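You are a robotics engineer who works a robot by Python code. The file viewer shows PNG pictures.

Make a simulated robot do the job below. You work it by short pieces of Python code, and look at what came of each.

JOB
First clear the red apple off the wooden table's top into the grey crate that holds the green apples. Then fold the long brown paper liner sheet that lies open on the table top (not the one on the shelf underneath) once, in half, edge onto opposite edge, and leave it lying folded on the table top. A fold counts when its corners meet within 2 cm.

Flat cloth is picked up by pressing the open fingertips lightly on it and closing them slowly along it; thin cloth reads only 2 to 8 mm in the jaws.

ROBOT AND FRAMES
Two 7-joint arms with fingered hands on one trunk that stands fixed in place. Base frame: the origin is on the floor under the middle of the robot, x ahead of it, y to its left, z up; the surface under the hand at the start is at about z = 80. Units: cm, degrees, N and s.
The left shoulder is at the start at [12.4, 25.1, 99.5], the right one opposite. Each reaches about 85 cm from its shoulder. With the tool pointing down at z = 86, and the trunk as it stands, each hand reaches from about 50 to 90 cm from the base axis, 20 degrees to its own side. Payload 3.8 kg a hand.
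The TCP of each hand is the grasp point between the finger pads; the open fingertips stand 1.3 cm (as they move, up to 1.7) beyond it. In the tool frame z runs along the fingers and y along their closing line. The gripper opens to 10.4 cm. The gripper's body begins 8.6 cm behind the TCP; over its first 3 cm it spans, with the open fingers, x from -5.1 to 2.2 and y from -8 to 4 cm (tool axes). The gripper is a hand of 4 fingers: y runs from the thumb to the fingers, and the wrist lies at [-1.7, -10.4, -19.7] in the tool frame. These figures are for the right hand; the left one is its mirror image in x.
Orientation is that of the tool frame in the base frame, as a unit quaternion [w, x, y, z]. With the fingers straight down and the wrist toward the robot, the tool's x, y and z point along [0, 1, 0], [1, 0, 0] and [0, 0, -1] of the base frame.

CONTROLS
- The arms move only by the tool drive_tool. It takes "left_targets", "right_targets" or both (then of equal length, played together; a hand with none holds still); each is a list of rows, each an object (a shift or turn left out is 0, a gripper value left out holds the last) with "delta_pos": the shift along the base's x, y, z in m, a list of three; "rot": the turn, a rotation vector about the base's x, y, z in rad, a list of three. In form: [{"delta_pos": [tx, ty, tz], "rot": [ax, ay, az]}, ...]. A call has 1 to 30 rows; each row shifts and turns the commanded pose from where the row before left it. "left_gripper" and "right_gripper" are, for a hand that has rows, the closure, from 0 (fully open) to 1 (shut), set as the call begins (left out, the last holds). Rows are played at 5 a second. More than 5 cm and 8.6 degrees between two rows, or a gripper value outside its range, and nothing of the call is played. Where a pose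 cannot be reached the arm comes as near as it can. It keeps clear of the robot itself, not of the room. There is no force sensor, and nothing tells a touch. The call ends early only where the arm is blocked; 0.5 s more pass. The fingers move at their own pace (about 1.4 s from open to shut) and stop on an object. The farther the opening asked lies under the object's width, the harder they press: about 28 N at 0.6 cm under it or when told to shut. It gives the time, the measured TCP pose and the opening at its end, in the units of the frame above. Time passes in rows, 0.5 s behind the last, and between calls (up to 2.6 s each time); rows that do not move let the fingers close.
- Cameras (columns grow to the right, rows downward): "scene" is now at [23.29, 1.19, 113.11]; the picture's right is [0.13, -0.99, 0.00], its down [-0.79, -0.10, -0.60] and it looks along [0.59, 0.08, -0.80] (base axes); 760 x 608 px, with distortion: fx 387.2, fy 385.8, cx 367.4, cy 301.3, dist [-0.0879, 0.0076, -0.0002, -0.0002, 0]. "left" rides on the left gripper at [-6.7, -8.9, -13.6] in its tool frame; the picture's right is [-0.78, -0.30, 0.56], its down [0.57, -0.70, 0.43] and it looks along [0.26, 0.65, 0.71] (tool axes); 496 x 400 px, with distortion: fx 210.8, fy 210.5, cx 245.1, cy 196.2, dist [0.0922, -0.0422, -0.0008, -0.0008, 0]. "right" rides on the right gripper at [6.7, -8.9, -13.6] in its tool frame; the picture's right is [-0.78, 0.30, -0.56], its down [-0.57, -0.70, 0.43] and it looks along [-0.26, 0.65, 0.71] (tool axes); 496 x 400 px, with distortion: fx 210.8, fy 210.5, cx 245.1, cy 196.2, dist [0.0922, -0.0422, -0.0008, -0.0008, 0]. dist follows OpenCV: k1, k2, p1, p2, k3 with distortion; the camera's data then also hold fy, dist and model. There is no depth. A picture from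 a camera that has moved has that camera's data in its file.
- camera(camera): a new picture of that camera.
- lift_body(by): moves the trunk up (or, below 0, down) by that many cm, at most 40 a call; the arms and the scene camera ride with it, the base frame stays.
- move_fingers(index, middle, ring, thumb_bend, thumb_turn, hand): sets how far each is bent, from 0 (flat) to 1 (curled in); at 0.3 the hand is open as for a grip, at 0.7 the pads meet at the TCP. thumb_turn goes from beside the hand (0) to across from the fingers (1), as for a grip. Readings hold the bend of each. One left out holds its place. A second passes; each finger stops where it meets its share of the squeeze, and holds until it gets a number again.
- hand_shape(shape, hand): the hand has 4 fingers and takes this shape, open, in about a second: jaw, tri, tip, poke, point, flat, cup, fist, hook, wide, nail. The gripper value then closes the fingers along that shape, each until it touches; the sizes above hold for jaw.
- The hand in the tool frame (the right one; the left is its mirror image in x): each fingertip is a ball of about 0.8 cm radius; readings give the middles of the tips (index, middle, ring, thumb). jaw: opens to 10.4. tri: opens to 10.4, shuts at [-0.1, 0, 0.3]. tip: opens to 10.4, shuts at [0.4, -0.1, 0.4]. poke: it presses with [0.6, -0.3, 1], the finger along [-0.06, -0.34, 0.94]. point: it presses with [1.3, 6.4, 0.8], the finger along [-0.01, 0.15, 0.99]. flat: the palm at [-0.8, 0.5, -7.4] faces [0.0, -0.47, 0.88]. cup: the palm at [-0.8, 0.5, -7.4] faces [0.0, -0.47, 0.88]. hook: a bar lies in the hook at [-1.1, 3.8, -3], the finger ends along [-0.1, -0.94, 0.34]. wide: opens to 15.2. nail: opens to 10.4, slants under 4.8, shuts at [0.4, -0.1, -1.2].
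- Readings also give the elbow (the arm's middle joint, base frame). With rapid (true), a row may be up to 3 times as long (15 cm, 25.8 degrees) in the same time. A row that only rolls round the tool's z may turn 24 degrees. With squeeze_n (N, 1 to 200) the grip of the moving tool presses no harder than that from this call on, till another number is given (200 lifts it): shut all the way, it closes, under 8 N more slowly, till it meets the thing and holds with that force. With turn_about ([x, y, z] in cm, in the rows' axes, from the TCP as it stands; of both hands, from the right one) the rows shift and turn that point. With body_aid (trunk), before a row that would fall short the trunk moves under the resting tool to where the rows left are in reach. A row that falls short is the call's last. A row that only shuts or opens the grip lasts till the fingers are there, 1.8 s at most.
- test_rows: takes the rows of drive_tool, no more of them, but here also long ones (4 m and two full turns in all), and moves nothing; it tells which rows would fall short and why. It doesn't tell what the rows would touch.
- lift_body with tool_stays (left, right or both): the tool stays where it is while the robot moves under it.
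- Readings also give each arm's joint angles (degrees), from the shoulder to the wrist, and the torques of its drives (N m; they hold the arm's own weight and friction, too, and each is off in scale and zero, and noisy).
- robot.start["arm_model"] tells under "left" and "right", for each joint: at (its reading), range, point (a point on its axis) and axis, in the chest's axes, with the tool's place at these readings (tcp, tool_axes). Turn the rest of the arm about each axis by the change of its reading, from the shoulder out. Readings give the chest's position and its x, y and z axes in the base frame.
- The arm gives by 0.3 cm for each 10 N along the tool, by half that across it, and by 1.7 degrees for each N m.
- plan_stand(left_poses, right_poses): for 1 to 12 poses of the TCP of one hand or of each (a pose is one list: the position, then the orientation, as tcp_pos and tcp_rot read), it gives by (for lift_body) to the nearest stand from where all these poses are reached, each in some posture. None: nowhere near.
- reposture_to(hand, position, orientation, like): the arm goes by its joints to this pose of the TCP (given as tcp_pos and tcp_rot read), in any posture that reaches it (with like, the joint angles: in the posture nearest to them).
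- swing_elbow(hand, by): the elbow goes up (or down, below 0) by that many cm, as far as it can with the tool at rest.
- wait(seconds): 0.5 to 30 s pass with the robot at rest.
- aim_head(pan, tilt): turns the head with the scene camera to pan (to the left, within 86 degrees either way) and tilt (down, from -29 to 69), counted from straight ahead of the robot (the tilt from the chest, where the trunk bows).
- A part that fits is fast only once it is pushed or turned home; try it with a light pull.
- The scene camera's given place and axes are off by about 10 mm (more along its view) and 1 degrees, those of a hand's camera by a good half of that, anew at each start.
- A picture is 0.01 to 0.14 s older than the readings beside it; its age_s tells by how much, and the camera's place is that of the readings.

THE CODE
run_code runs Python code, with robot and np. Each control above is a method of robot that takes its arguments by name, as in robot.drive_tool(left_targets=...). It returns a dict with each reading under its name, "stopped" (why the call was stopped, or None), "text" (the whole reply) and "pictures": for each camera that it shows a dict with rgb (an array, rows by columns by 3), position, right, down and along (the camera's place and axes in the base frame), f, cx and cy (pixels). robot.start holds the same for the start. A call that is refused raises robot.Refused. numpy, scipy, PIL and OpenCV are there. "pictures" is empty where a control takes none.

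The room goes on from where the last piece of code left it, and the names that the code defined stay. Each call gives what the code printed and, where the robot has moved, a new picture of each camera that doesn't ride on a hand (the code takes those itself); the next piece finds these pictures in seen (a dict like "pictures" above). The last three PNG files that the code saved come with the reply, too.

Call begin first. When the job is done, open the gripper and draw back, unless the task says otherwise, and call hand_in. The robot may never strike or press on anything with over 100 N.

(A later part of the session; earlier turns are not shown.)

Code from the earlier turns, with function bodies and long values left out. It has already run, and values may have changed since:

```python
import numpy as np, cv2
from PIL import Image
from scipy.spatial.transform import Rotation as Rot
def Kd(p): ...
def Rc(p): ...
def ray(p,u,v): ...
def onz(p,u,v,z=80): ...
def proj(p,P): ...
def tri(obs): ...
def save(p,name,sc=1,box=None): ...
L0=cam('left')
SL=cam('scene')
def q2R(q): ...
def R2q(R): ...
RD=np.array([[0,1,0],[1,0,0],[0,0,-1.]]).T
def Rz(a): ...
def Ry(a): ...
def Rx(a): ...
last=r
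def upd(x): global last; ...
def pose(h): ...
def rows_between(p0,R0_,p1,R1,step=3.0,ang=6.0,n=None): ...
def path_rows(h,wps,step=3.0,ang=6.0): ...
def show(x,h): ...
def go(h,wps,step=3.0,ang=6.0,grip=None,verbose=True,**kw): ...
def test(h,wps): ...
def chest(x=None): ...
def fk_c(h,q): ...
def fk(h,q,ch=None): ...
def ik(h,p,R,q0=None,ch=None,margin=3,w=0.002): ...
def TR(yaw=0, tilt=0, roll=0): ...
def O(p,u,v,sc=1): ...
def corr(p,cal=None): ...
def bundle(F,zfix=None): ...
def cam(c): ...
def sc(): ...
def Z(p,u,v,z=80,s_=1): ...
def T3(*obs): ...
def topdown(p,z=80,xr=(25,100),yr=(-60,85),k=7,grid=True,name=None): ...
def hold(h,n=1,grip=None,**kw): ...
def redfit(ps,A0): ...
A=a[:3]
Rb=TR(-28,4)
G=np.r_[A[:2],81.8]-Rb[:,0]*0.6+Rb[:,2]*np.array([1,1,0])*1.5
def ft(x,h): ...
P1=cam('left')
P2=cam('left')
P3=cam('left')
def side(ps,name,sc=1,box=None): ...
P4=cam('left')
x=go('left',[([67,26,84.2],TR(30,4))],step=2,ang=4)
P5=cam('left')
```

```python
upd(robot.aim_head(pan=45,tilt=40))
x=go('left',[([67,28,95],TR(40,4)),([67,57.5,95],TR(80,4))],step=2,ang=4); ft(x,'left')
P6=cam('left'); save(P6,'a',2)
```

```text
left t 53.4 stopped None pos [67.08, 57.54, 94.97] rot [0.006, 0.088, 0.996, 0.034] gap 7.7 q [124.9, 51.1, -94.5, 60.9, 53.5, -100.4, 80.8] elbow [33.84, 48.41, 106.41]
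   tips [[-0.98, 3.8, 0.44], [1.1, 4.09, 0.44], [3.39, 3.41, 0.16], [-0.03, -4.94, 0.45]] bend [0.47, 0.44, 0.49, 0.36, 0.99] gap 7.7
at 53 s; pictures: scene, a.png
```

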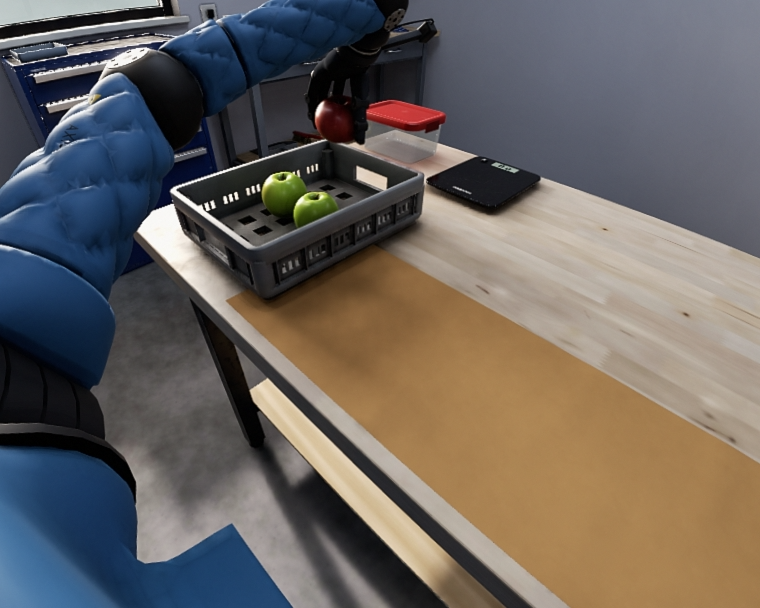

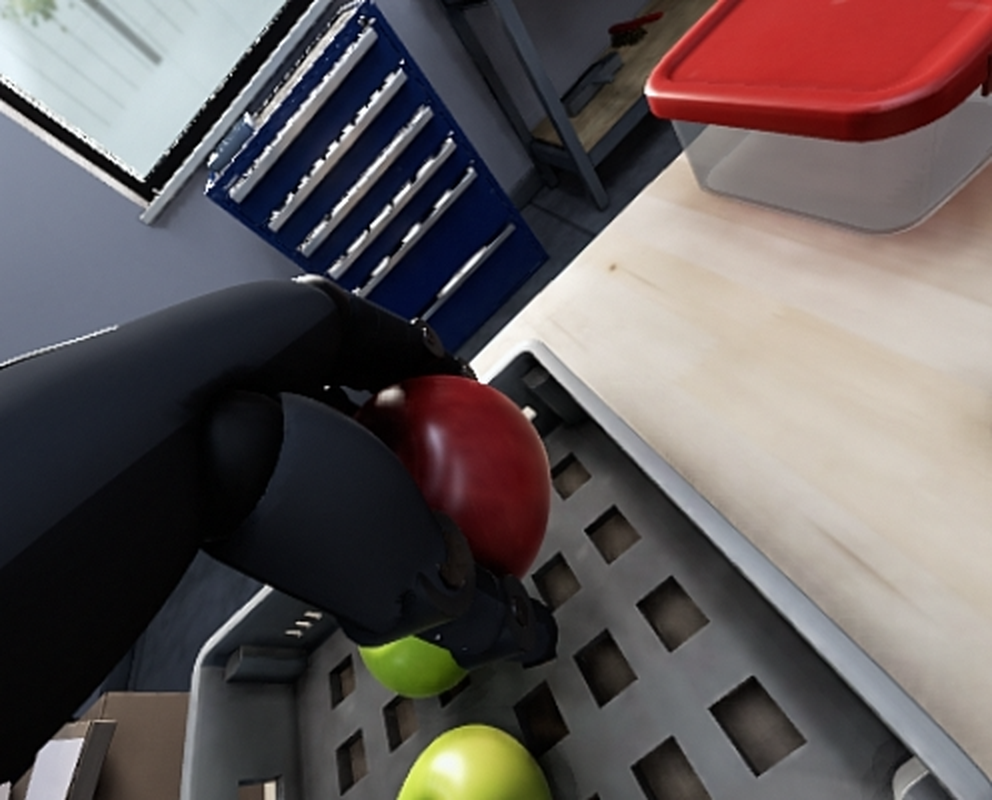

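```python
S4=sc()
print('green1',T3(O(S4,285,194),O(SL,414,92,1.5),O(L0,366,640,2),O(P6,415,652,2)))
print('green2',T3(O(S4,316,214),O(SL,468,121,1.5),O(P6,474,805,2)))
print('far-left rim',T3(O(S4,326,141),O(P6,533,343,2)))
print('near-left rim',T3(O(S4,172,190),O(SL,229,87,1.5),O(P6,197,660,2)))
for z in (80.5,81,81.5,82):
    print(z,Z(P6,757,725,z,2),Z(P6,673,613,z,2),Z(P6,612,535,z,2),Z(P6,568,477,z,2),'|',Z(S4,341,195,z),Z(S4,326,187,z))
a=topdown(P6,81.2,(38,78),(40,75),18); b=topdown(S4,81.2,(38,78),(40,75),18); side([a,b],'a')
a=topdown(P6,89,(38,78),(40,75),18); b=topdown(S4,89,(38,78),(40,75),18); side([a,b],'b')
```

```text
green1 (array([54.71, 59.61, 85.8 ]), array([0.31, 0.12, 0.99, 0.62]))
green2 (array([55.55, 51.87, 84.81]), array([0.2 , 0.2 , 0.02]))
far-left rim (array([72.45, 68.83, 88.32]), array([0.21, 0.21]))
near-left rim (array([39.51, 67.94, 88.97]), array([0.03, 0.03, 0.06]))
80.5 [67.86 48.68 80.5 ] [67.88 53.83 80.5 ] [67.77 58.97 80.5 ] [67.74 64.11 80.5 ] | [68.68 60.63 80.5 ] [68.96 65.6  80.5 ]
81 [67.94 48.66 81.  ] [67.96 53.71 81.  ] [67.85 58.76 81.  ] [67.82 63.8  81.  ] | [68.   59.84 81.  ] [68.27 64.74 81.  ]
81.5 [68.02 48.64 81.5 ] [68.04 53.6  81.5 ] [67.93 58.54 81.5 ] [67.9  63.49 81.5 ] | [67.31 59.06 81.5 ] [67.59 63.89 81.5 ]
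82 [68.1  48.62 82.  ] [68.12 53.48 82.  ] [68.01 58.33 82.  ] [67.99 63.18 82.  ] | [66.63 58.28 82.  ] [66.9  63.03 82.  ]
at 53 s; pictures: a.png, b.png
```

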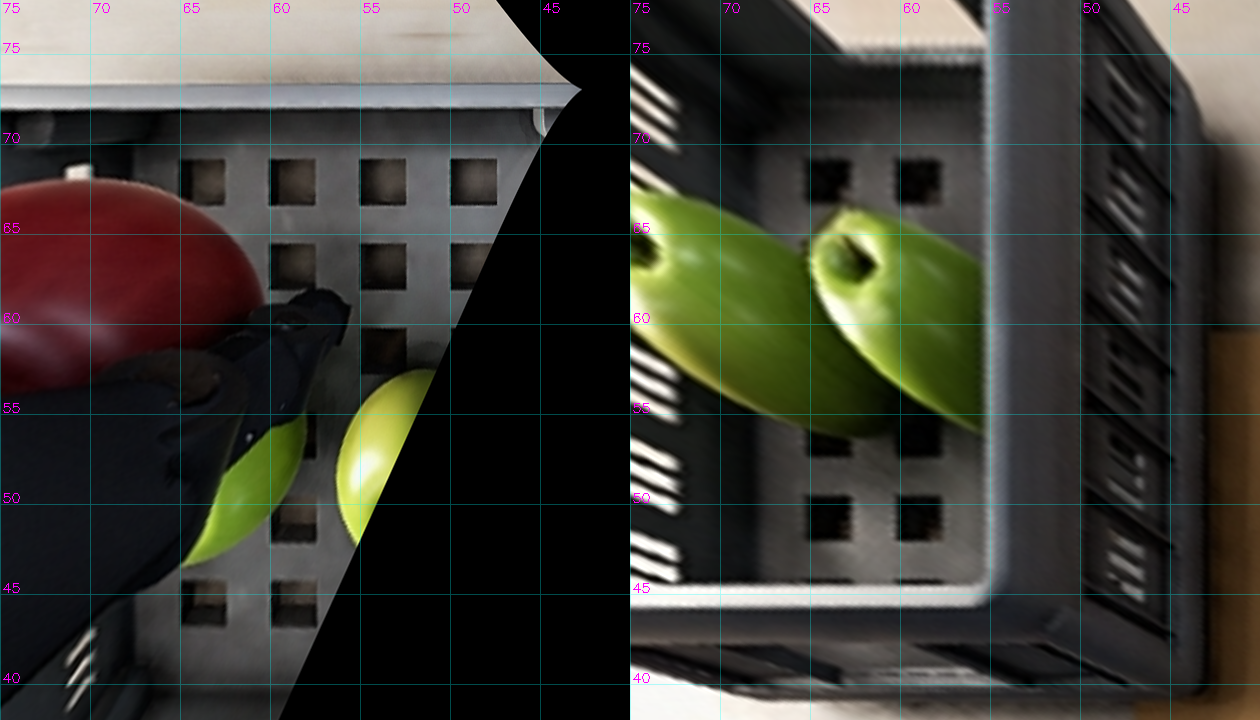

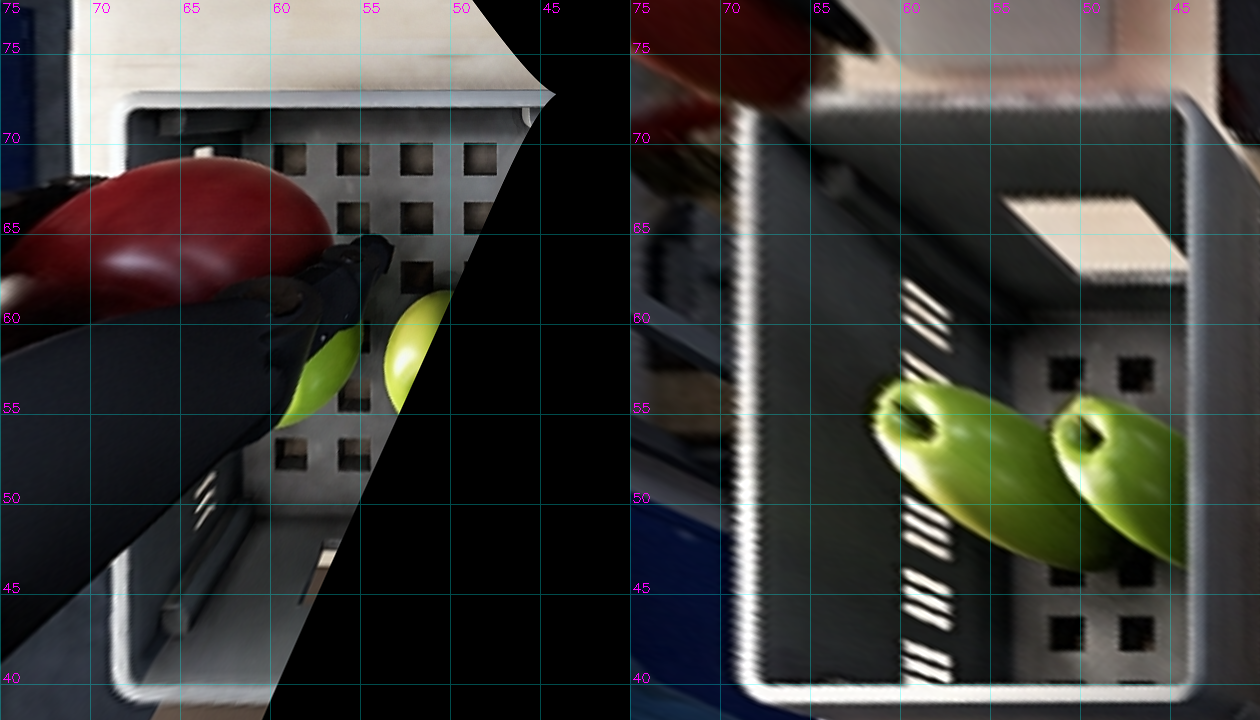

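```python
Rc_=TR(80,4)
x=go('left',[([66.6,57.3,85],Rc_)],step=1.5); ft(x,'left')
x=go('left',[([66.6,57.3,83.2],Rc_)],step=0.5); ft(x,'left')
Pa=cam('left')
x=hold('left',6,grip=0); ft(x,'left')
Pb=cam('left')
x=go('left',[([66.6,57.0,86],Rc_)],step=0.8)
x=go('left',[([66.6,57.0,96],Rc_)],step=2); ft(x,'left')
Pc=cam('left')
side([Pa,Pb,Pc],'a',1)
```

```text
left t 56.1 stopped None pos [66.6, 57.2, 85.02] rot [0.001, 0.088, 0.996, 0.035] gap 7.7 q [114.6, 55.4, -95.7, 68.9, 52.9, -94.3, 90.6] elbow [32.7, 49.64, 102.55]
   tips [[-0.98, 3.8, 0.44], [1.1, 4.09, 0.44], [3.39, 3.41, 0.16], [-0.03, -4.94, 0.45]] bend [0.47, 0.44, 0.49, 0.36, 0.99] gap 7.7
left t 57.5 stopped None pos [66.62, 57.47, 83.27] rot [0.001, 0.088, 0.996, 0.035] gap 7.69 q [112.6, 55.8, -95.6, 69.5, 52.5, -93.0, 91.9] elbow [32.74, 50.1, 102.01]
   tips [[-0.98, 3.8, 0.44], [1.1, 4.09, 0.44], [3.39, 3.41, 0.16], [-0.03, -4.94, 0.45]] bend [0.47, 0.44, 0.49, 0.36, 0.99] gap 7.69
   tips [[-1.28, 5.91, 0.33], [1.07, 6.01, 0.35], [3.45, 5.9, -0.04], [0.0, -6.06, 0.13]] bend [0.32, 0.3, 0.3, 0.36, 0.98] gap 9.36
left t 66.8 stopped None pos [66.5, 56.83, 85.91] rot [0.005, 0.085, 0.996, 0.035] gap 9.36 q [114.8, 55.6, -94.2, 70.0, 52.3, -96.0, 90.8] elbow [33.02, 50.25, 102.63]
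left t 68.7 stopped None pos [66.66, 57.1, 96.06] rot [0.005, 0.085, 0.996, 0.035] gap 9.36 q [126.2, 51.0, -93.8, 61.7, 53.3, -102.6, 80.4] elbow [33.74, 48.19, 106.95]
   tips [[-1.28, 5.91, 0.33], [1.07, 6.01, 0.35], [3.45, 5.9, -0.04], [0.0, -6.06, 0.13]] bend [0.32, 0.3, 0.3, 0.36, 0.98] gap 9.36
at 70 s; pictures: scene, a.png
```

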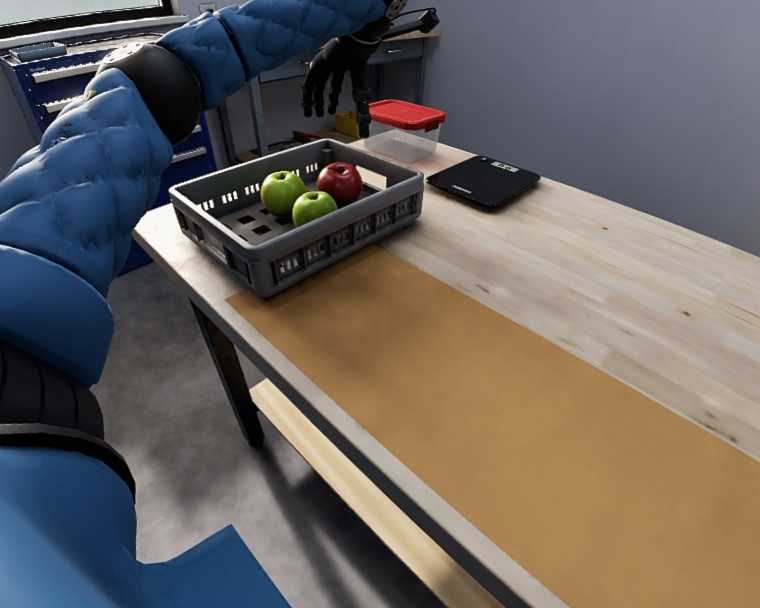

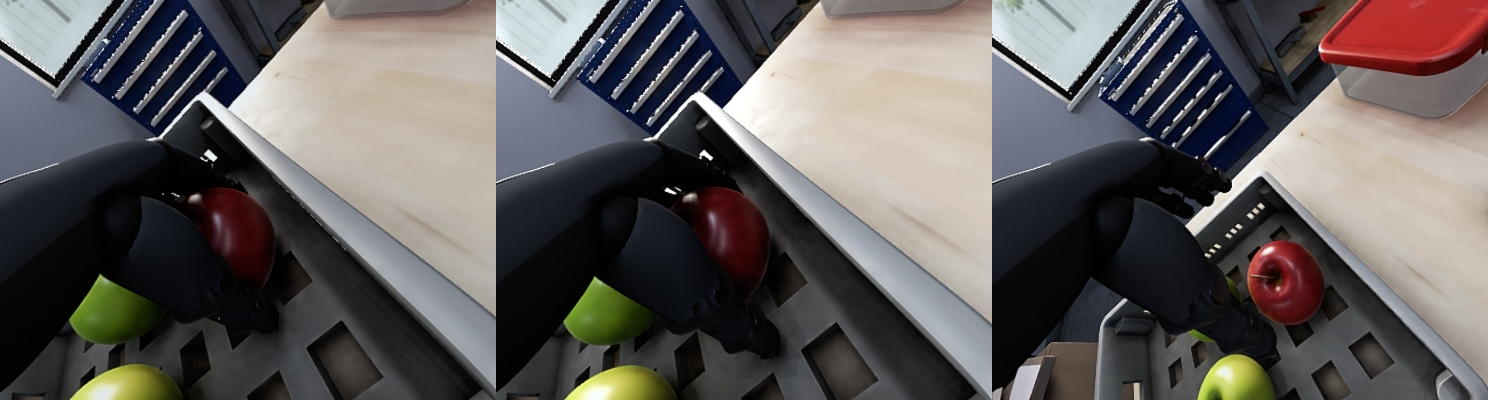

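```python
x=upd(robot.hand_shape(shape='jaw',hand='left')); ft(x,'left')
x=upd(robot.wait(seconds=1))
CMD={h:pose(h) for h in ('left','right')}
def plan(h,wps,step,ang,n=None):
    p,R=CMD[h]; rows=[]
    for w in wps:
        p1=p if w[0] is None else np.array(w[0],float); R1=R if w[1] is None else w[1]
        rows+=rows_between(p,R,p1,R1,step,ang,n); p,R=p1,R1
    return rows
def apply(h,rows):
    p,R=CMD[h]
    for r_ in rows:
        p=p+np.array(r_['delta_pos'])*100; R=Rot.from_rotvec(r_.get('rot',[0,0,0])).as_matrix()@R
    CMD[h]=(p,R)
def mv(left=None,right=None,step=2.5,ang=5,lg=None,rg=None,verbose=True,n=None,**kw):
    rows={h:plan(h,w,step,ang,n) for h,w in (('left',left),('right',right)) if w is not None}
    N=max(len(v) for v in rows.values())
    for h in rows: rows[h]+=[{'delta_pos':[0,0,0]}]*(N-len(rows[h]))
    for i in range(0,N,30):
        a={h+'_targets':rows[h][i:i+30] for h in rows}
        if lg is not None: a['left_gripper']=lg
        if rg is not None: a['right_gripper']=rg
        x=upd(robot.drive_tool(**a,**kw))
        for h in rows: apply(h,rows[h][i:i+30])
        if x['stopped']:
            print('STOP',x['stopped'])
            for h in rows: CMD[h]=pose(h)
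            break
    for h in rows:
        p,R=pose(h); e=p-CMD[h][0]; ea=np.degrees(Rot.from_matrix(R@CMD[h][1].T).as_rotvec())
        if verbose or np.linalg.norm(e)>0.8: print(h,'t',x['t'],'pos',p,'err',e,ea,'gap',x[h+'_finger_gap'],'q',x[h+'_joint angles'],'el',x[h+'_elbow'])
    return x
def tipsW(h,x=None):
    x=x or last; return np.array(x[h+'_fingertips'])@q2R(x[h+'_tcp_rot']).T+np.array(x[h+'_tcp_pos'])
test('left',[([64,43.9,95],TR(90,0)),([64,43.9,85.5],TR(90,0))])
test('right',[([48.5,-22,90],RD),([48.5,-22,81],RD),([48.5,-42,81],RD)])
x=mv(left=[([64,43.9,95],TR(90,0))],right=[([48.5,-22,92],RD),([48.5,-22,84],RD)],lg=0.45,rg=0)
ft(x,'left'); ft(x,'right')
save(cam('left'),'a',2); save(cam('right'),'b',2)
```

```text
tips [[-1.28, 5.91, 0.33], [1.07, 6.01, 0.35], [3.45, 5.9, -0.04], [0.0, -6.06, 0.13]] bend [0.32, 0.3, 0.3, 0.36, 0.98] gap 9.36
every row is in reach
left fingertips at the last pose, as now bent (base frame): [[65.2, 49.8, 85.2], [62.9, 49.9, 85.1], [60.5, 49.9, 85.5], [63.9, 37.8, 85.4]]
every row is in reach
right fingertips at the last pose, as now bent (base frame): [[54.5, -40.9, 80.6], [54.6, -43.2, 80.5], [54.6, -45.6, 80.9], [42.6, -42.1, 80.8]]
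left t 78.6 pos [64.   43.95 95.06] err [0.   0.05 0.06] [ 0.    0.57 -0.23] gap 5.68 q [131.3, 44.9, -103.0, 76.2, 70.9, -115.3, 109.3] el [34.91, 45.82, 109.54]
right t 78.6 pos [ 48.69 -22.15  83.99] err [ 0.19 -0.15 -0.01] [0. 0. 0.] gap 10.34 q [110.0, 63.1, -83.8, 142.5, -117.9, 87.4, -100.8] el [29.55, -52.44, 101.06]
   tips [[-1.02, 3.59, 0.4], [1.13, 3.68, 0.41], [3.37, 3.58, 0.02], [0.01, -3.66, 0.4]] bend [0.48, 0.48, 0.48, 0.48, 1.0] gap 5.68
   tips [[1.21, 5.89, 0.33], [-1.2, 6.02, 0.42], [-3.5, 5.98, -0.03], [0.02, -6.05, 0.13]] bend [0.3, 0.3, 0.3, 0.3, 0.98] gap 10.34
at 79 s; pictures: scene, a.png, b.png
```

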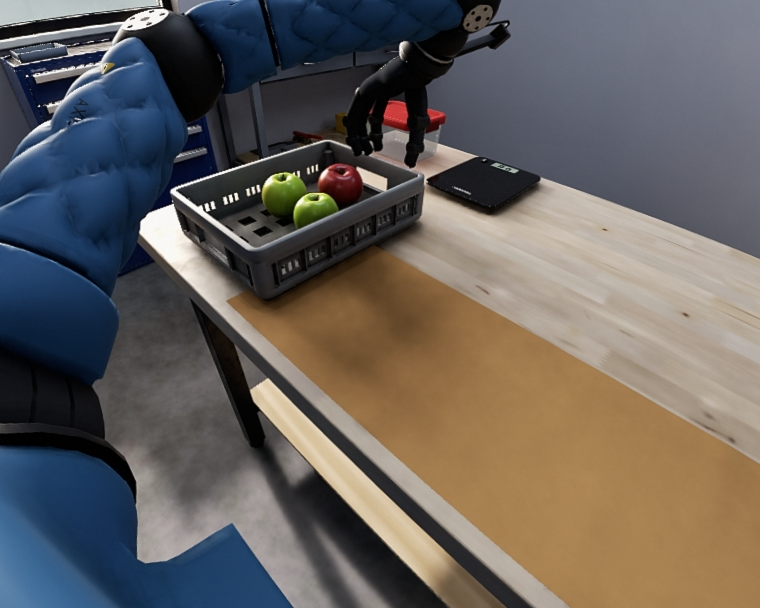

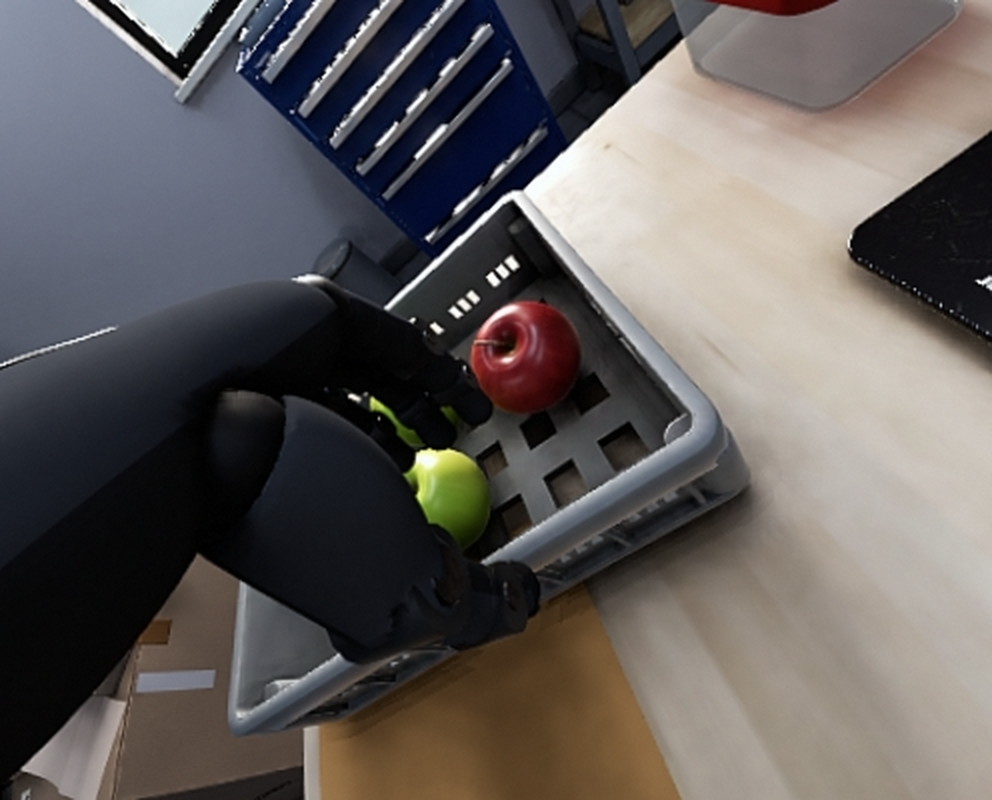

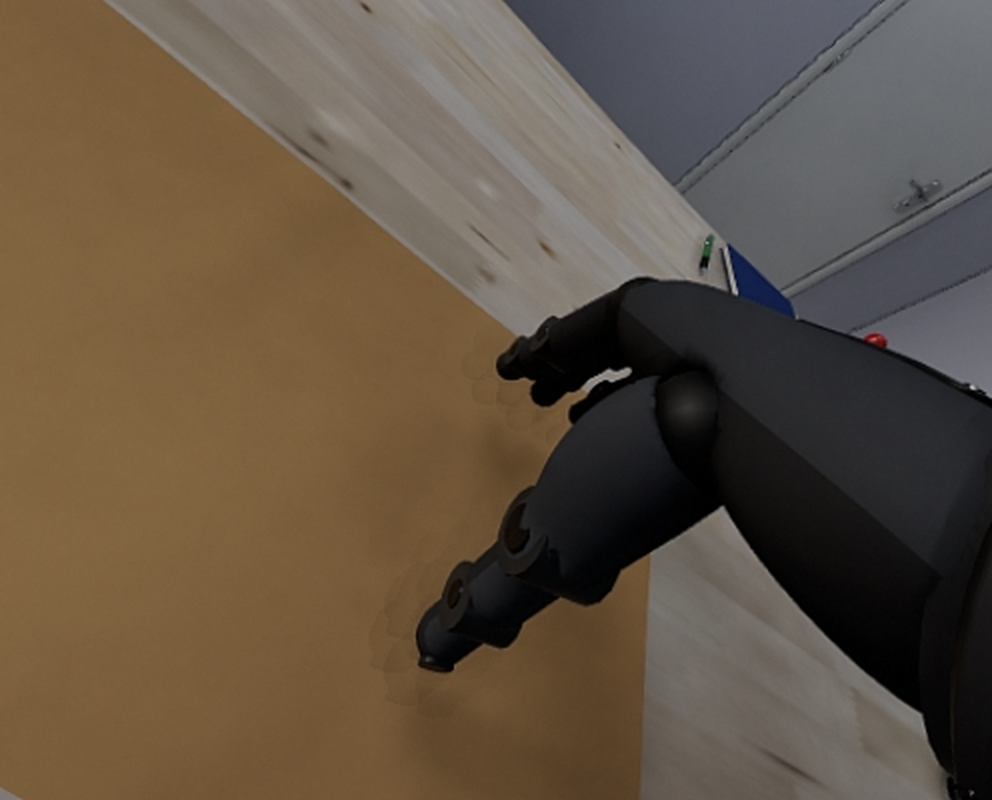

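```python
PL=cam('left')
a=topdown(PL,89,(35,78),(35,60),18); b=topdown(PL,80,(35,78),(35,60),18); side([a,b],'a')
x=mv(right=[([48.5,-22,82],RD)],step=1)
for z in np.arange(81.8,80.85,-0.15):
    x=mv(right=[([48.5,-22,z],RD)],verbose=False)
    print(round(z,2),np.array(x['right_tcp_pos'])-CMD['right'][0],tipsW('right')[:,2],x['right_bend'],x['right_joint torques'])
```

```text
right t 79.7 pos [ 48.59 -22.01  81.94] err [ 0.09 -0.01 -0.06] [0. 0. 0.] gap 10.34 q [107.1, 63.3, -85.5, 143.0, -122.1, 86.1, -99.9] el [29.5, -52.47, 100.2]
81.8 [ 0.  -0.1 -0.1] [81.37 81.28 81.73 81.57] [0.3, 0.3, 0.3, 0.3, 0.98] [9.01, 0.27, 4.09, -0.19, -1.11, -0.32, 0.15]
81.65 [ 0.21  0.01 -0.1 ] [81.22 81.13 81.58 81.42] [0.3, 0.3, 0.3, 0.3, 0.98] [9.19, 0.27, 4.08, -0.22, -1.1, -0.29, 0.15]
81.5 [ 0.14 -0.07 -0.07] [81.1  81.01 81.46 81.3 ] [0.3, 0.3, 0.3, 0.3, 0.98] [9.12, 0.26, 4.21, -0.29, -1.09, -0.31, 0.18]
81.35 [ 0.13 -0.17 -0.1 ] [80.92 80.83 81.28 81.12] [0.3, 0.3, 0.3, 0.3, 0.98] [9.06, 0.26, 4.11, -0.29, -1.1, -0.34, 0.15]
81.2 [ 0.1  -0.17 -0.04] [80.86 80.77 81.22 81.  ] [0.3, 0.3, 0.3, 0.3, 0.98] [8.03, 0.29, 3.4, -0.1, -0.71, -0.3, 0.16]
81.05 [ 0.12 -0.14  0.22] [81.   80.91 81.36 81.08] [0.3, 0.3, 0.3, 0.3, 0.98] [7.27, 0.26, 2.87, -0.3, -0.29, -0.18, 0.16]
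80.9 [ 0.13 -0.15  0.4 ] [81.05 80.97 81.41 81.08] [0.3, 0.3, 0.3, 0.3, 0.98] [6.64, 0.51, 1.98, -0.52, 0.02, -0.02, 0.02]
at 86 s; pictures: scene, a.png
```

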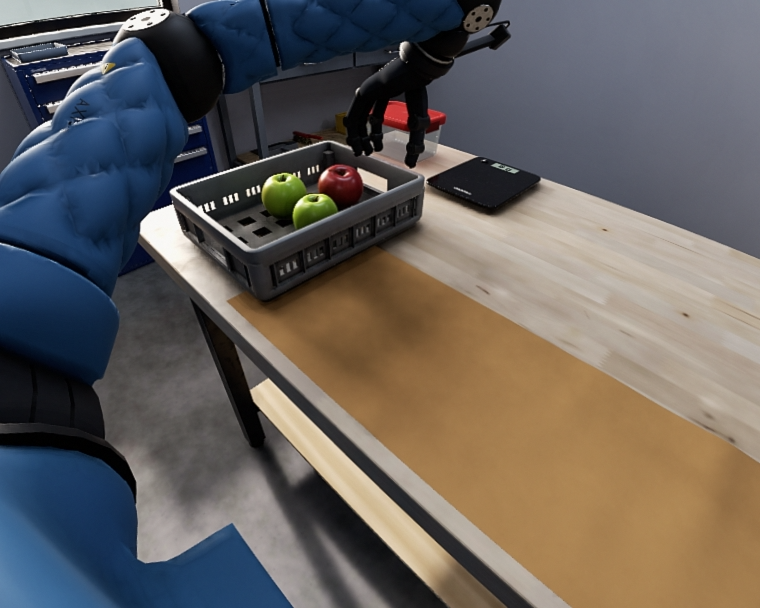

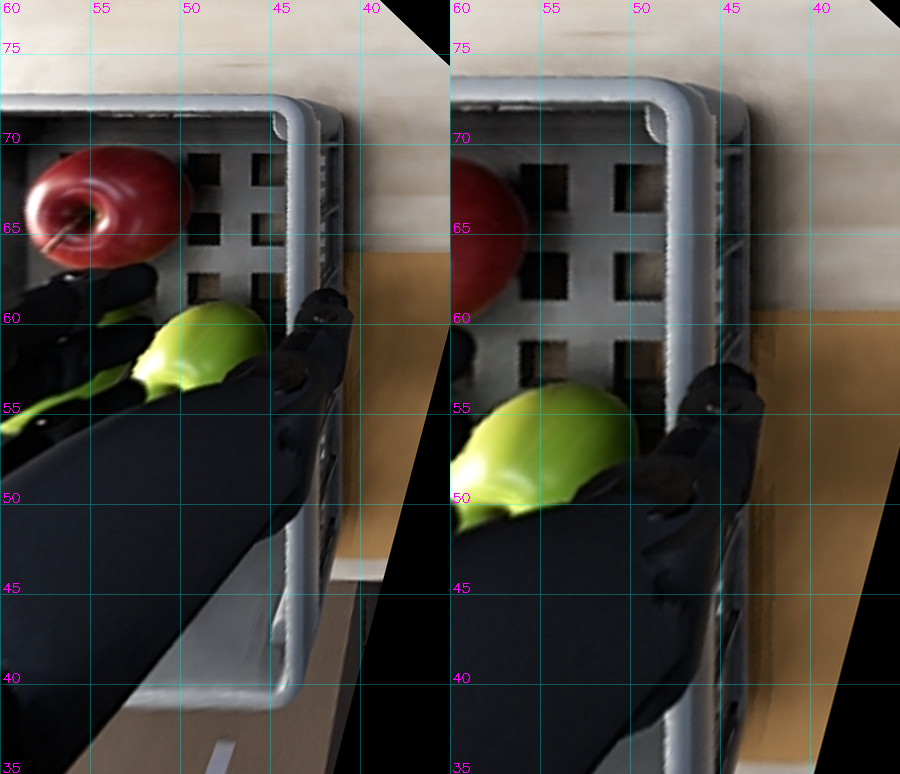

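```python
x=mv(right=[([48.5,-22,81.0],RD)],verbose=False)
x=mv(left=[([64,43.7,86],TR(90,0))],step=1.5); print(x['left_joint torques'])
Pa=cam('left')
x=hold('left',7,grip=1,squeeze_n=18); show(x,'left'); ft(x,'left'); print(x['left_joint torques'])
Pb=cam('left'); side([Pa,Pb],'a',1.5)
```

```text
left t 92.1 pos [63.83 43.76 85.88] err [-0.17  0.06 -0.12] [ 0.11  0.11 -0.34] gap 5.68 q [129.8, 46.8, -114.5, 83.2, 74.6, -104.4, 119.2] el [34.94, 46.62, 107.82]
[13.76, -2.94, 6.77, -2.22, -0.54, -0.3, 0.04]
left t 96.7 stopped None pos [63.85, 43.79, 85.87] rot [-0.002, 0.005, 1.0, 0.0] gap 0.35 q [129.8, 46.8, -114.5, 83.3, 74.5, -104.4, 119.1] elbow [34.94, 46.62, 107.82]
   tips [[-0.71, 0.61, 0.4], [1.11, 0.69, 0.43], [2.98, 0.65, 0.13], [-0.03, -1.54, 0.32]] bend [0.7, 0.7, 0.7, 0.65, 1.0] gap 0.35
[14.23, -3.16, 6.76, -2.32, -0.31, -0.34, 0.05]
at 98 s; pictures: scene, a.png
```

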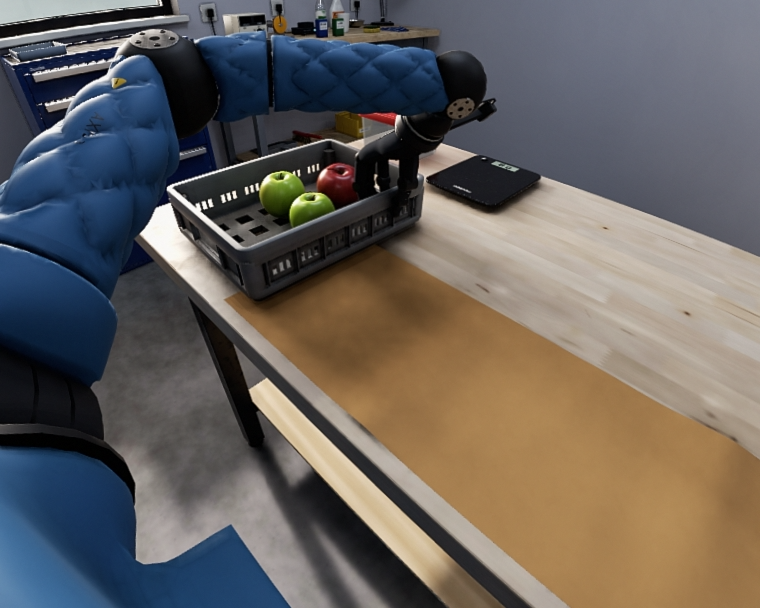

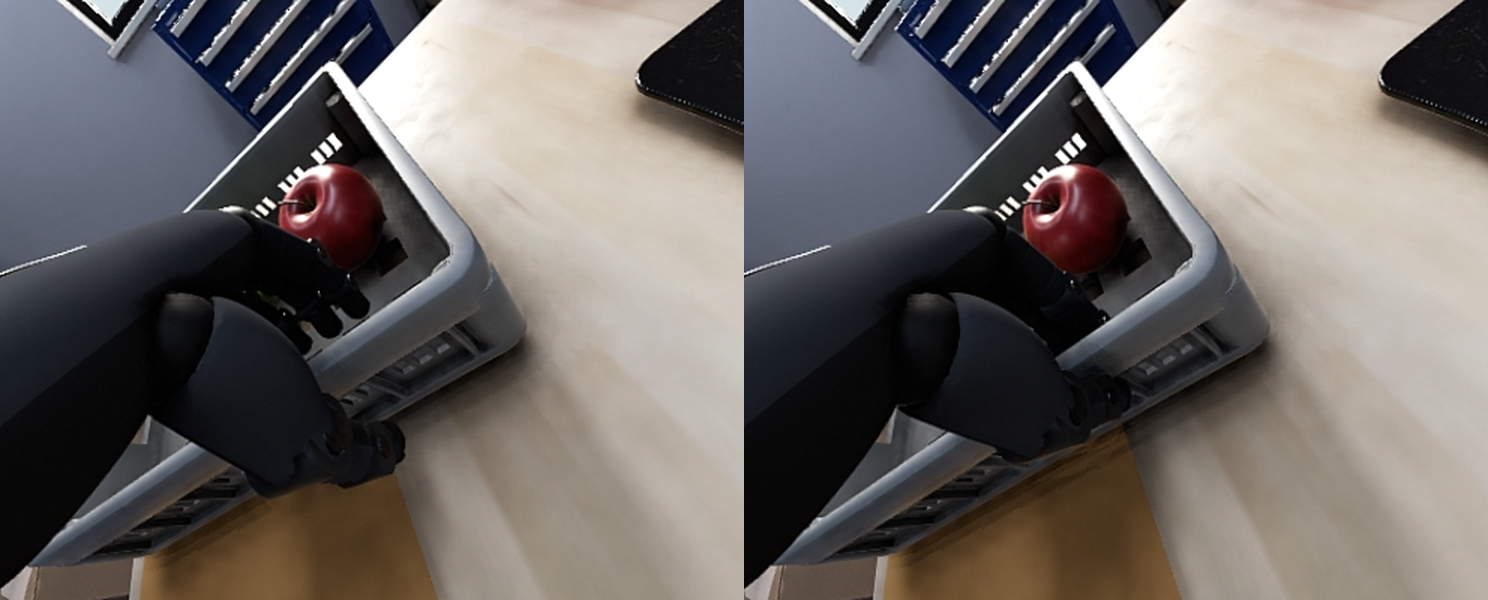

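```python
Sa=sc()
x=mv(left=[([64,43.9,87.3],TR(90,0))],step=0.35); ft(x,'left'); print(x['left_joint torques'])
Sb=cam('scene'); Pb2=cam('left')
side([S4,Sa,Sb],'a',2,(160,130,440,330))
side([Pb,Pb2],'b',1.5)
```

```text
left t 101.2 pos [63.96 44.07 87.22] err [-0.04  0.17 -0.08] [ 0.    0.23 -0.57] gap 0.3 q [130.9, 46.9, -113.8, 82.8, 74.6, -105.6, 117.7] el [34.89, 46.67, 108.01]
   tips [[-0.71, 0.61, 0.4], [1.11, 0.69, 0.43], [2.98, 0.65, 0.13], [0.03, -1.57, 0.19]] bend [0.7, 0.7, 0.7, 0.65, 1.0] gap 0.3
[17.31, -3.82, 8.55, -2.42, -0.82, -0.37, 0.16]
at 101 s; pictures: scene, a.png, b.png
```

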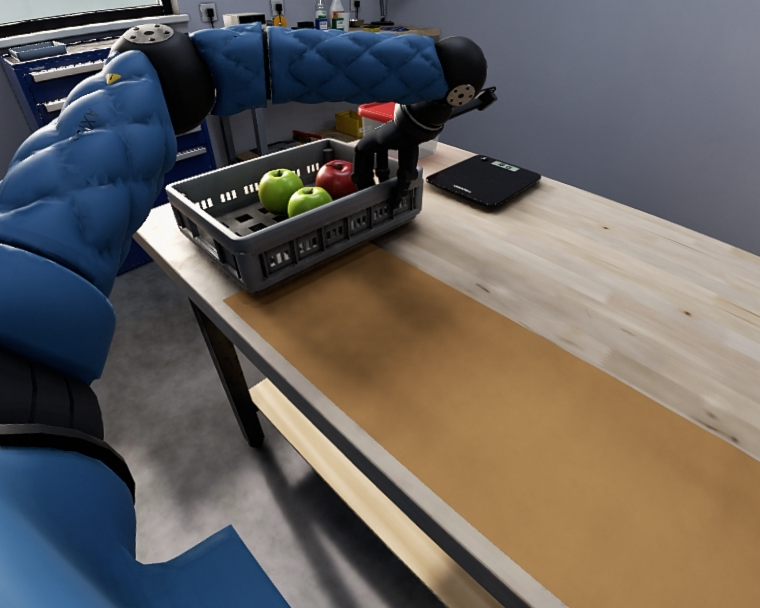

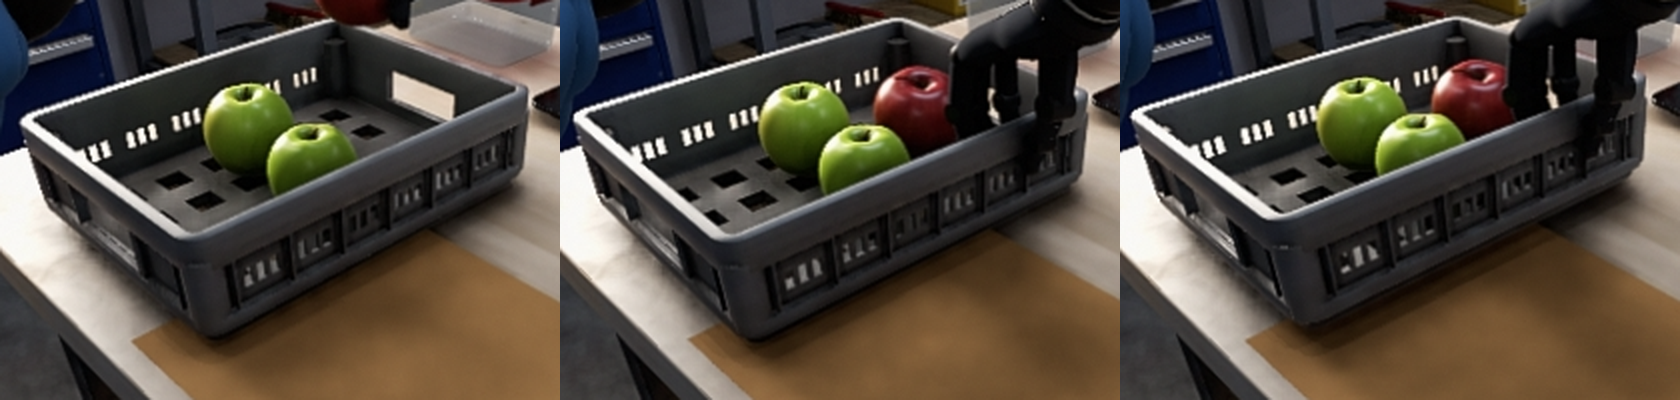

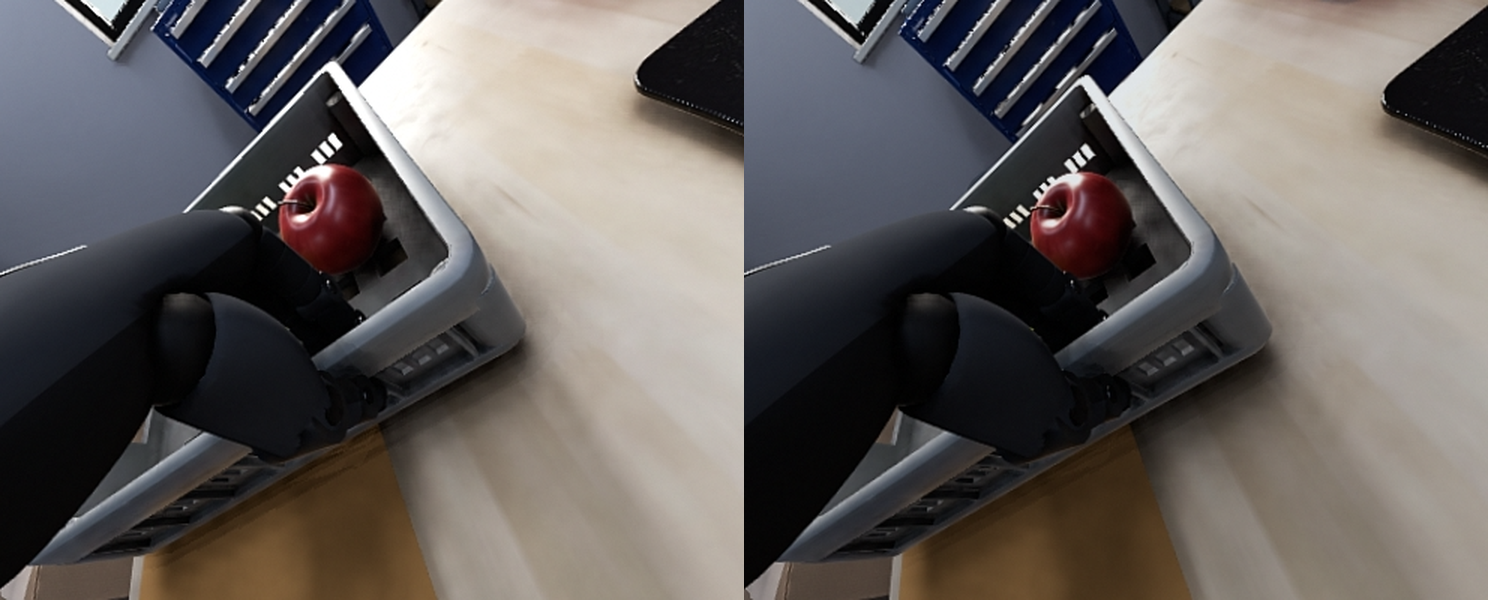

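```python
x=mv(right=[([48.5,-26,81.0],RD)],step=0.6); print(x['right_joint torques'],tipsW('right')[:,2])
Sc=cam('scene'); Pr=cam('right'); save(Pr,'b',2)
side([Sb,Sc],'a',2.5,(160,130,440,330))
```

```text
right t 103.1 pos [ 48.81 -25.97  81.11] err [0.31 0.03 0.11] [ 0.   -0.81  0.32] gap 10.4 q [105.9, 72.5, -85.2, 143.3, -122.7, 80.3, -107.1] el [25.2, -54.83, 99.28]
[5.9, 0.54, 2.4, -0.73, 0.15, 0.59, 0.09] [80.86 80.78 81.22 80.89]
at 103 s; pictures: scene, b.png, a.png
```

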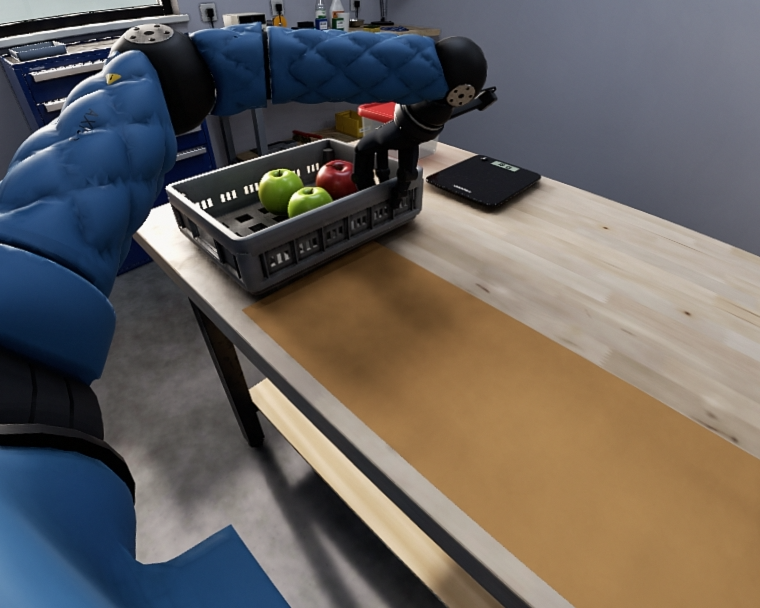

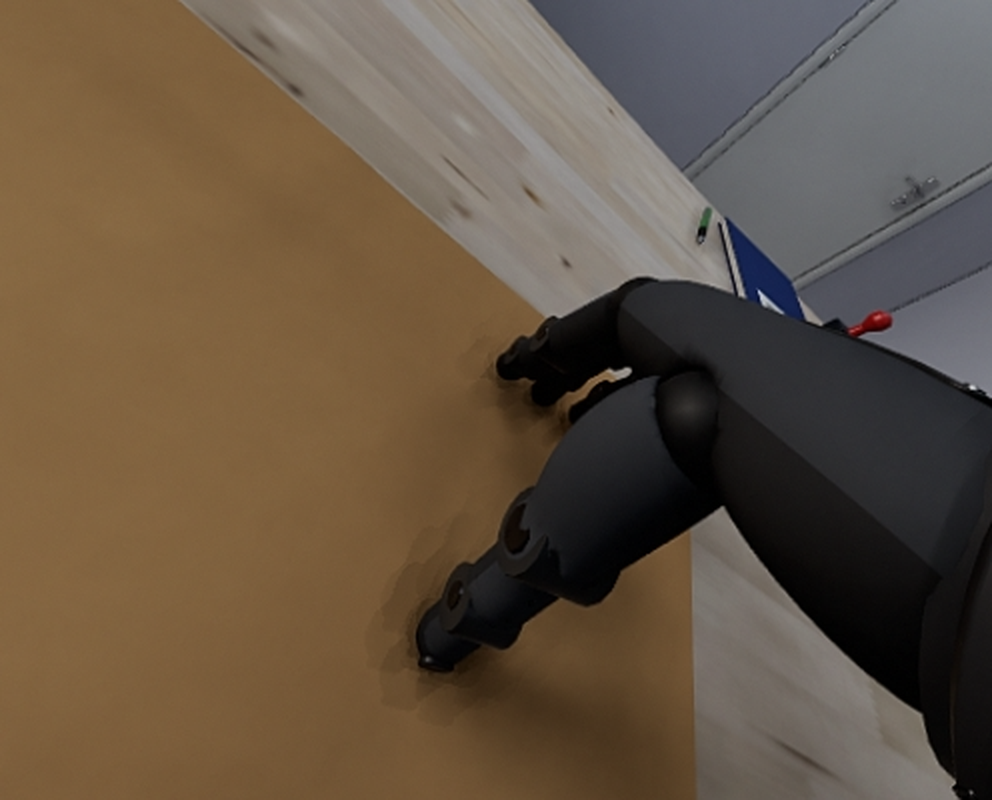

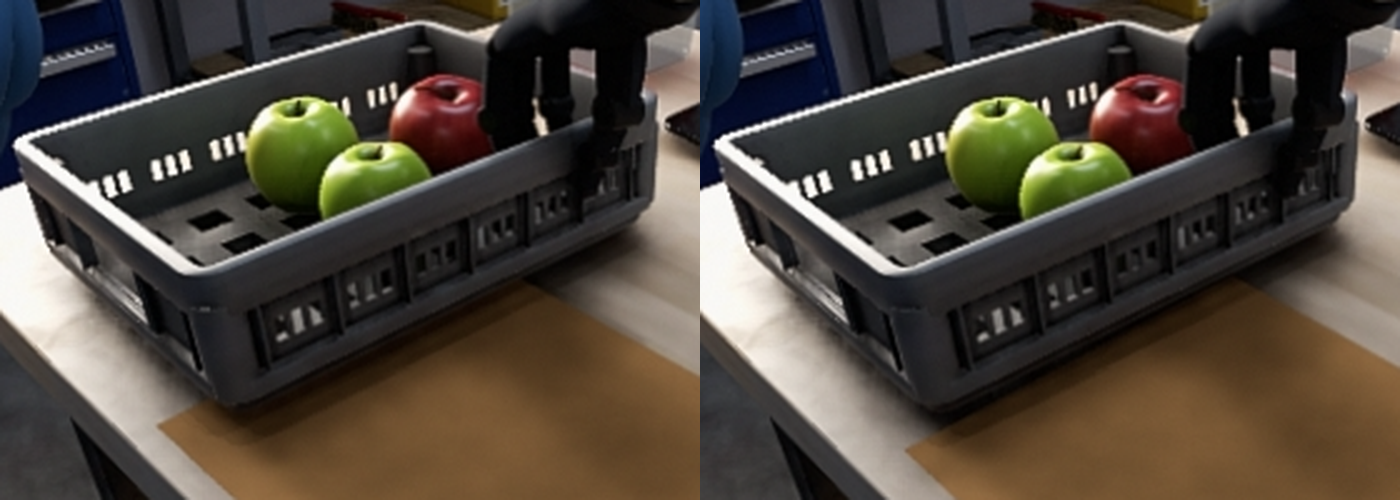

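```python
x=mv(right=[([48.5,-37,81.05],RD)],step=0.8); print(x['right_joint torques'],tipsW('right')[:,2])
x=mv(left=[([64,43.7,85.9],TR(90,0))],step=0.3); print(x['left_joint torques'])
x=hold('left',5,grip=0.45); ft(x,'left')
Sd=cam('scene')
x=mv(left=[([64,43.5,96],TR(90,0))],step=1.2)
Se=cam('scene')
side([S4,Sd,Se],'a',2,(160,130,440,350))
```

```text
right t 106.3 pos [ 48.6  -36.97  81.13] err [0.1  0.03 0.08] [ 0.   -0.81  0.32] gap 10.33 q [103.2, 92.4, -83.0, 136.4, -114.9, 65.7, -130.8] el [13.94, -57.76, 99.4]
[3.53, 1.05, 2.95, -0.57, -0.1, 0.44, 0.09] [80.88 80.86 81.24 80.91]
left t 107.8 pos [64.   43.71 85.9 ] err [0.   0.01 0.  ] [ 0.11  0.11 -0.57] gap 0.26 q [129.4, 46.9, -113.8, 83.2, 74.1, -104.7, 119.0] el [35.13, 46.38, 107.57]
[16.5, -2.21, 7.25, -2.53, -0.79, -0.94, 0.06]
   tips [[-1.01, 3.65, 0.43], [1.12, 3.63, 0.42], [3.37, 3.65, -0.01], [-0.03, -3.79, 0.31]] bend [0.48, 0.48, 0.48, 0.46, 1.0] gap 5.83
left t 112.7 pos [63.88 43.54 96.02] err [-0.12  0.04  0.02] [ 0.    0.23 -0.46] gap 5.84 q [138.3, 42.6, -114.0, 75.5, 78.1, -110.7, 110.6] el [34.38, 45.14, 112.05]
at 113 s; pictures: scene, a.png
```

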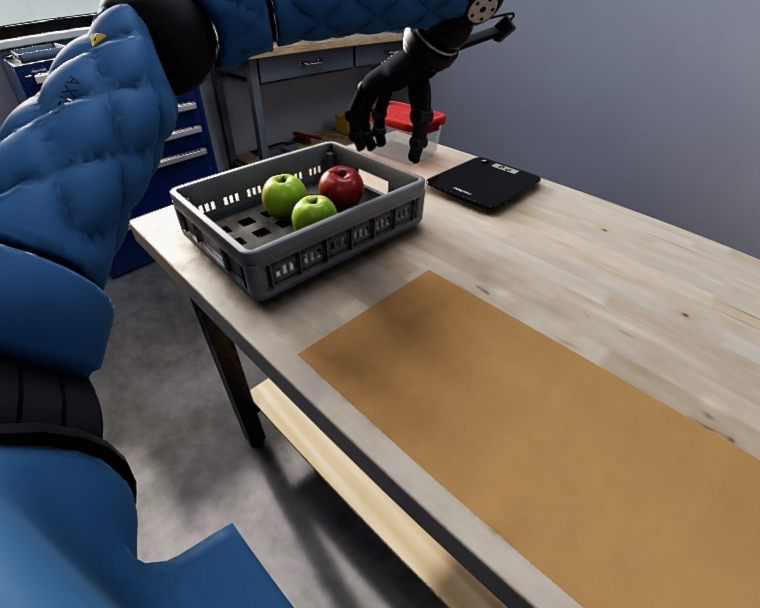

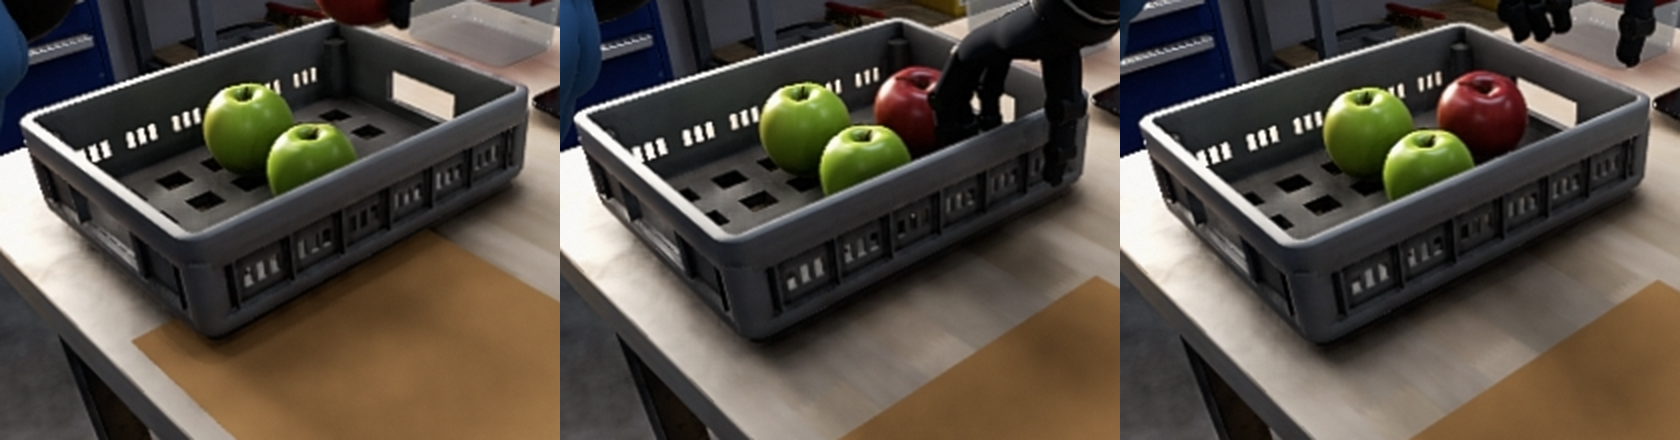

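```python
x=mv(right=[([48.5,-37,84],RD),([50,-37,90],RD)],step=1.5)
x=upd(robot.lift_body(by=12)); print(x['text'])
x=upd(robot.aim_head(pan=-8,tilt=55))
CMD={h:pose(h) for h in ('left','right')}
S5=cam('scene'); topdown(S5,80.1,(25,75),(-65,50),10,name='a')
```

```text
right t 114.5 pos [ 50.19 -37.14  89.74] err [ 0.19 -0.14 -0.26] [0.16 0.   0.16] gap 10.39 q [113.6, 86.4, -76.5, 129.7, -101.8, 78.7, -135.8] el [17.16, -57.25, 101.01]
t: 116.7
left_tcp_pos: [64.09, 43.53, 107.83]
left_tcp_rot: [-0.001, 0.003, 1.0, -0.001]
left_finger_gap: 5.84
left_shape: jaw
left_bend: [0.48, 0.48, 0.48, 0.46, 1.0]
left_fingertips: [[-1.01, 3.65, 0.43], [1.12, 3.63, 0.42], [3.37, 3.65, -0.01], [-0.03, -3.79, 0.31]]
left_joint angles: [116.3, 36.3, -91.5, 58.8, 59.8, -115.4, 99.6]
left_joint torques: [16.4, -2.13, 5.53, -0.84, -0.54, -0.21, -0.02]
left_elbow: [34.15, 41.63, 120.02]
right_tcp_pos: [50.16, -37.21, 101.81]
right_tcp_rot: [0.002, 0.707, 0.707, 0.0]
right_finger_gap: 10.39
right_shape: jaw
right_bend: [0.3, 0.3, 0.3, 0.3, 0.98]
right_fingertips: [[1.21, 5.89, 0.33], [-1.06, 6.01, 0.35], [-3.5, 5.98, -0.03], [0.02, -6.05, 0.13]]
right_joint angles: [77.7, 76.3, -46.3, 121.1, -107.4, 84.3, -139.5]
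right_joint torques: [9.27, 2.45, 5.11, -0.3, -0.47, -0.69, 0.15]
right_elbow: [17.65, -56.04, 109.66]
trunk travel left (down, up): [-27.0, 48.6]
chest position: [6.3, -0.12, 111.88]
chest axes: [[0.9873, 0.0, -0.159], [0.0, 1.0, 0.0003], [0.159, -0.0003, 0.9873]]
head pan, tilt: [45.0, 40.0]
at 118 s; pictures: scene, a.png
```

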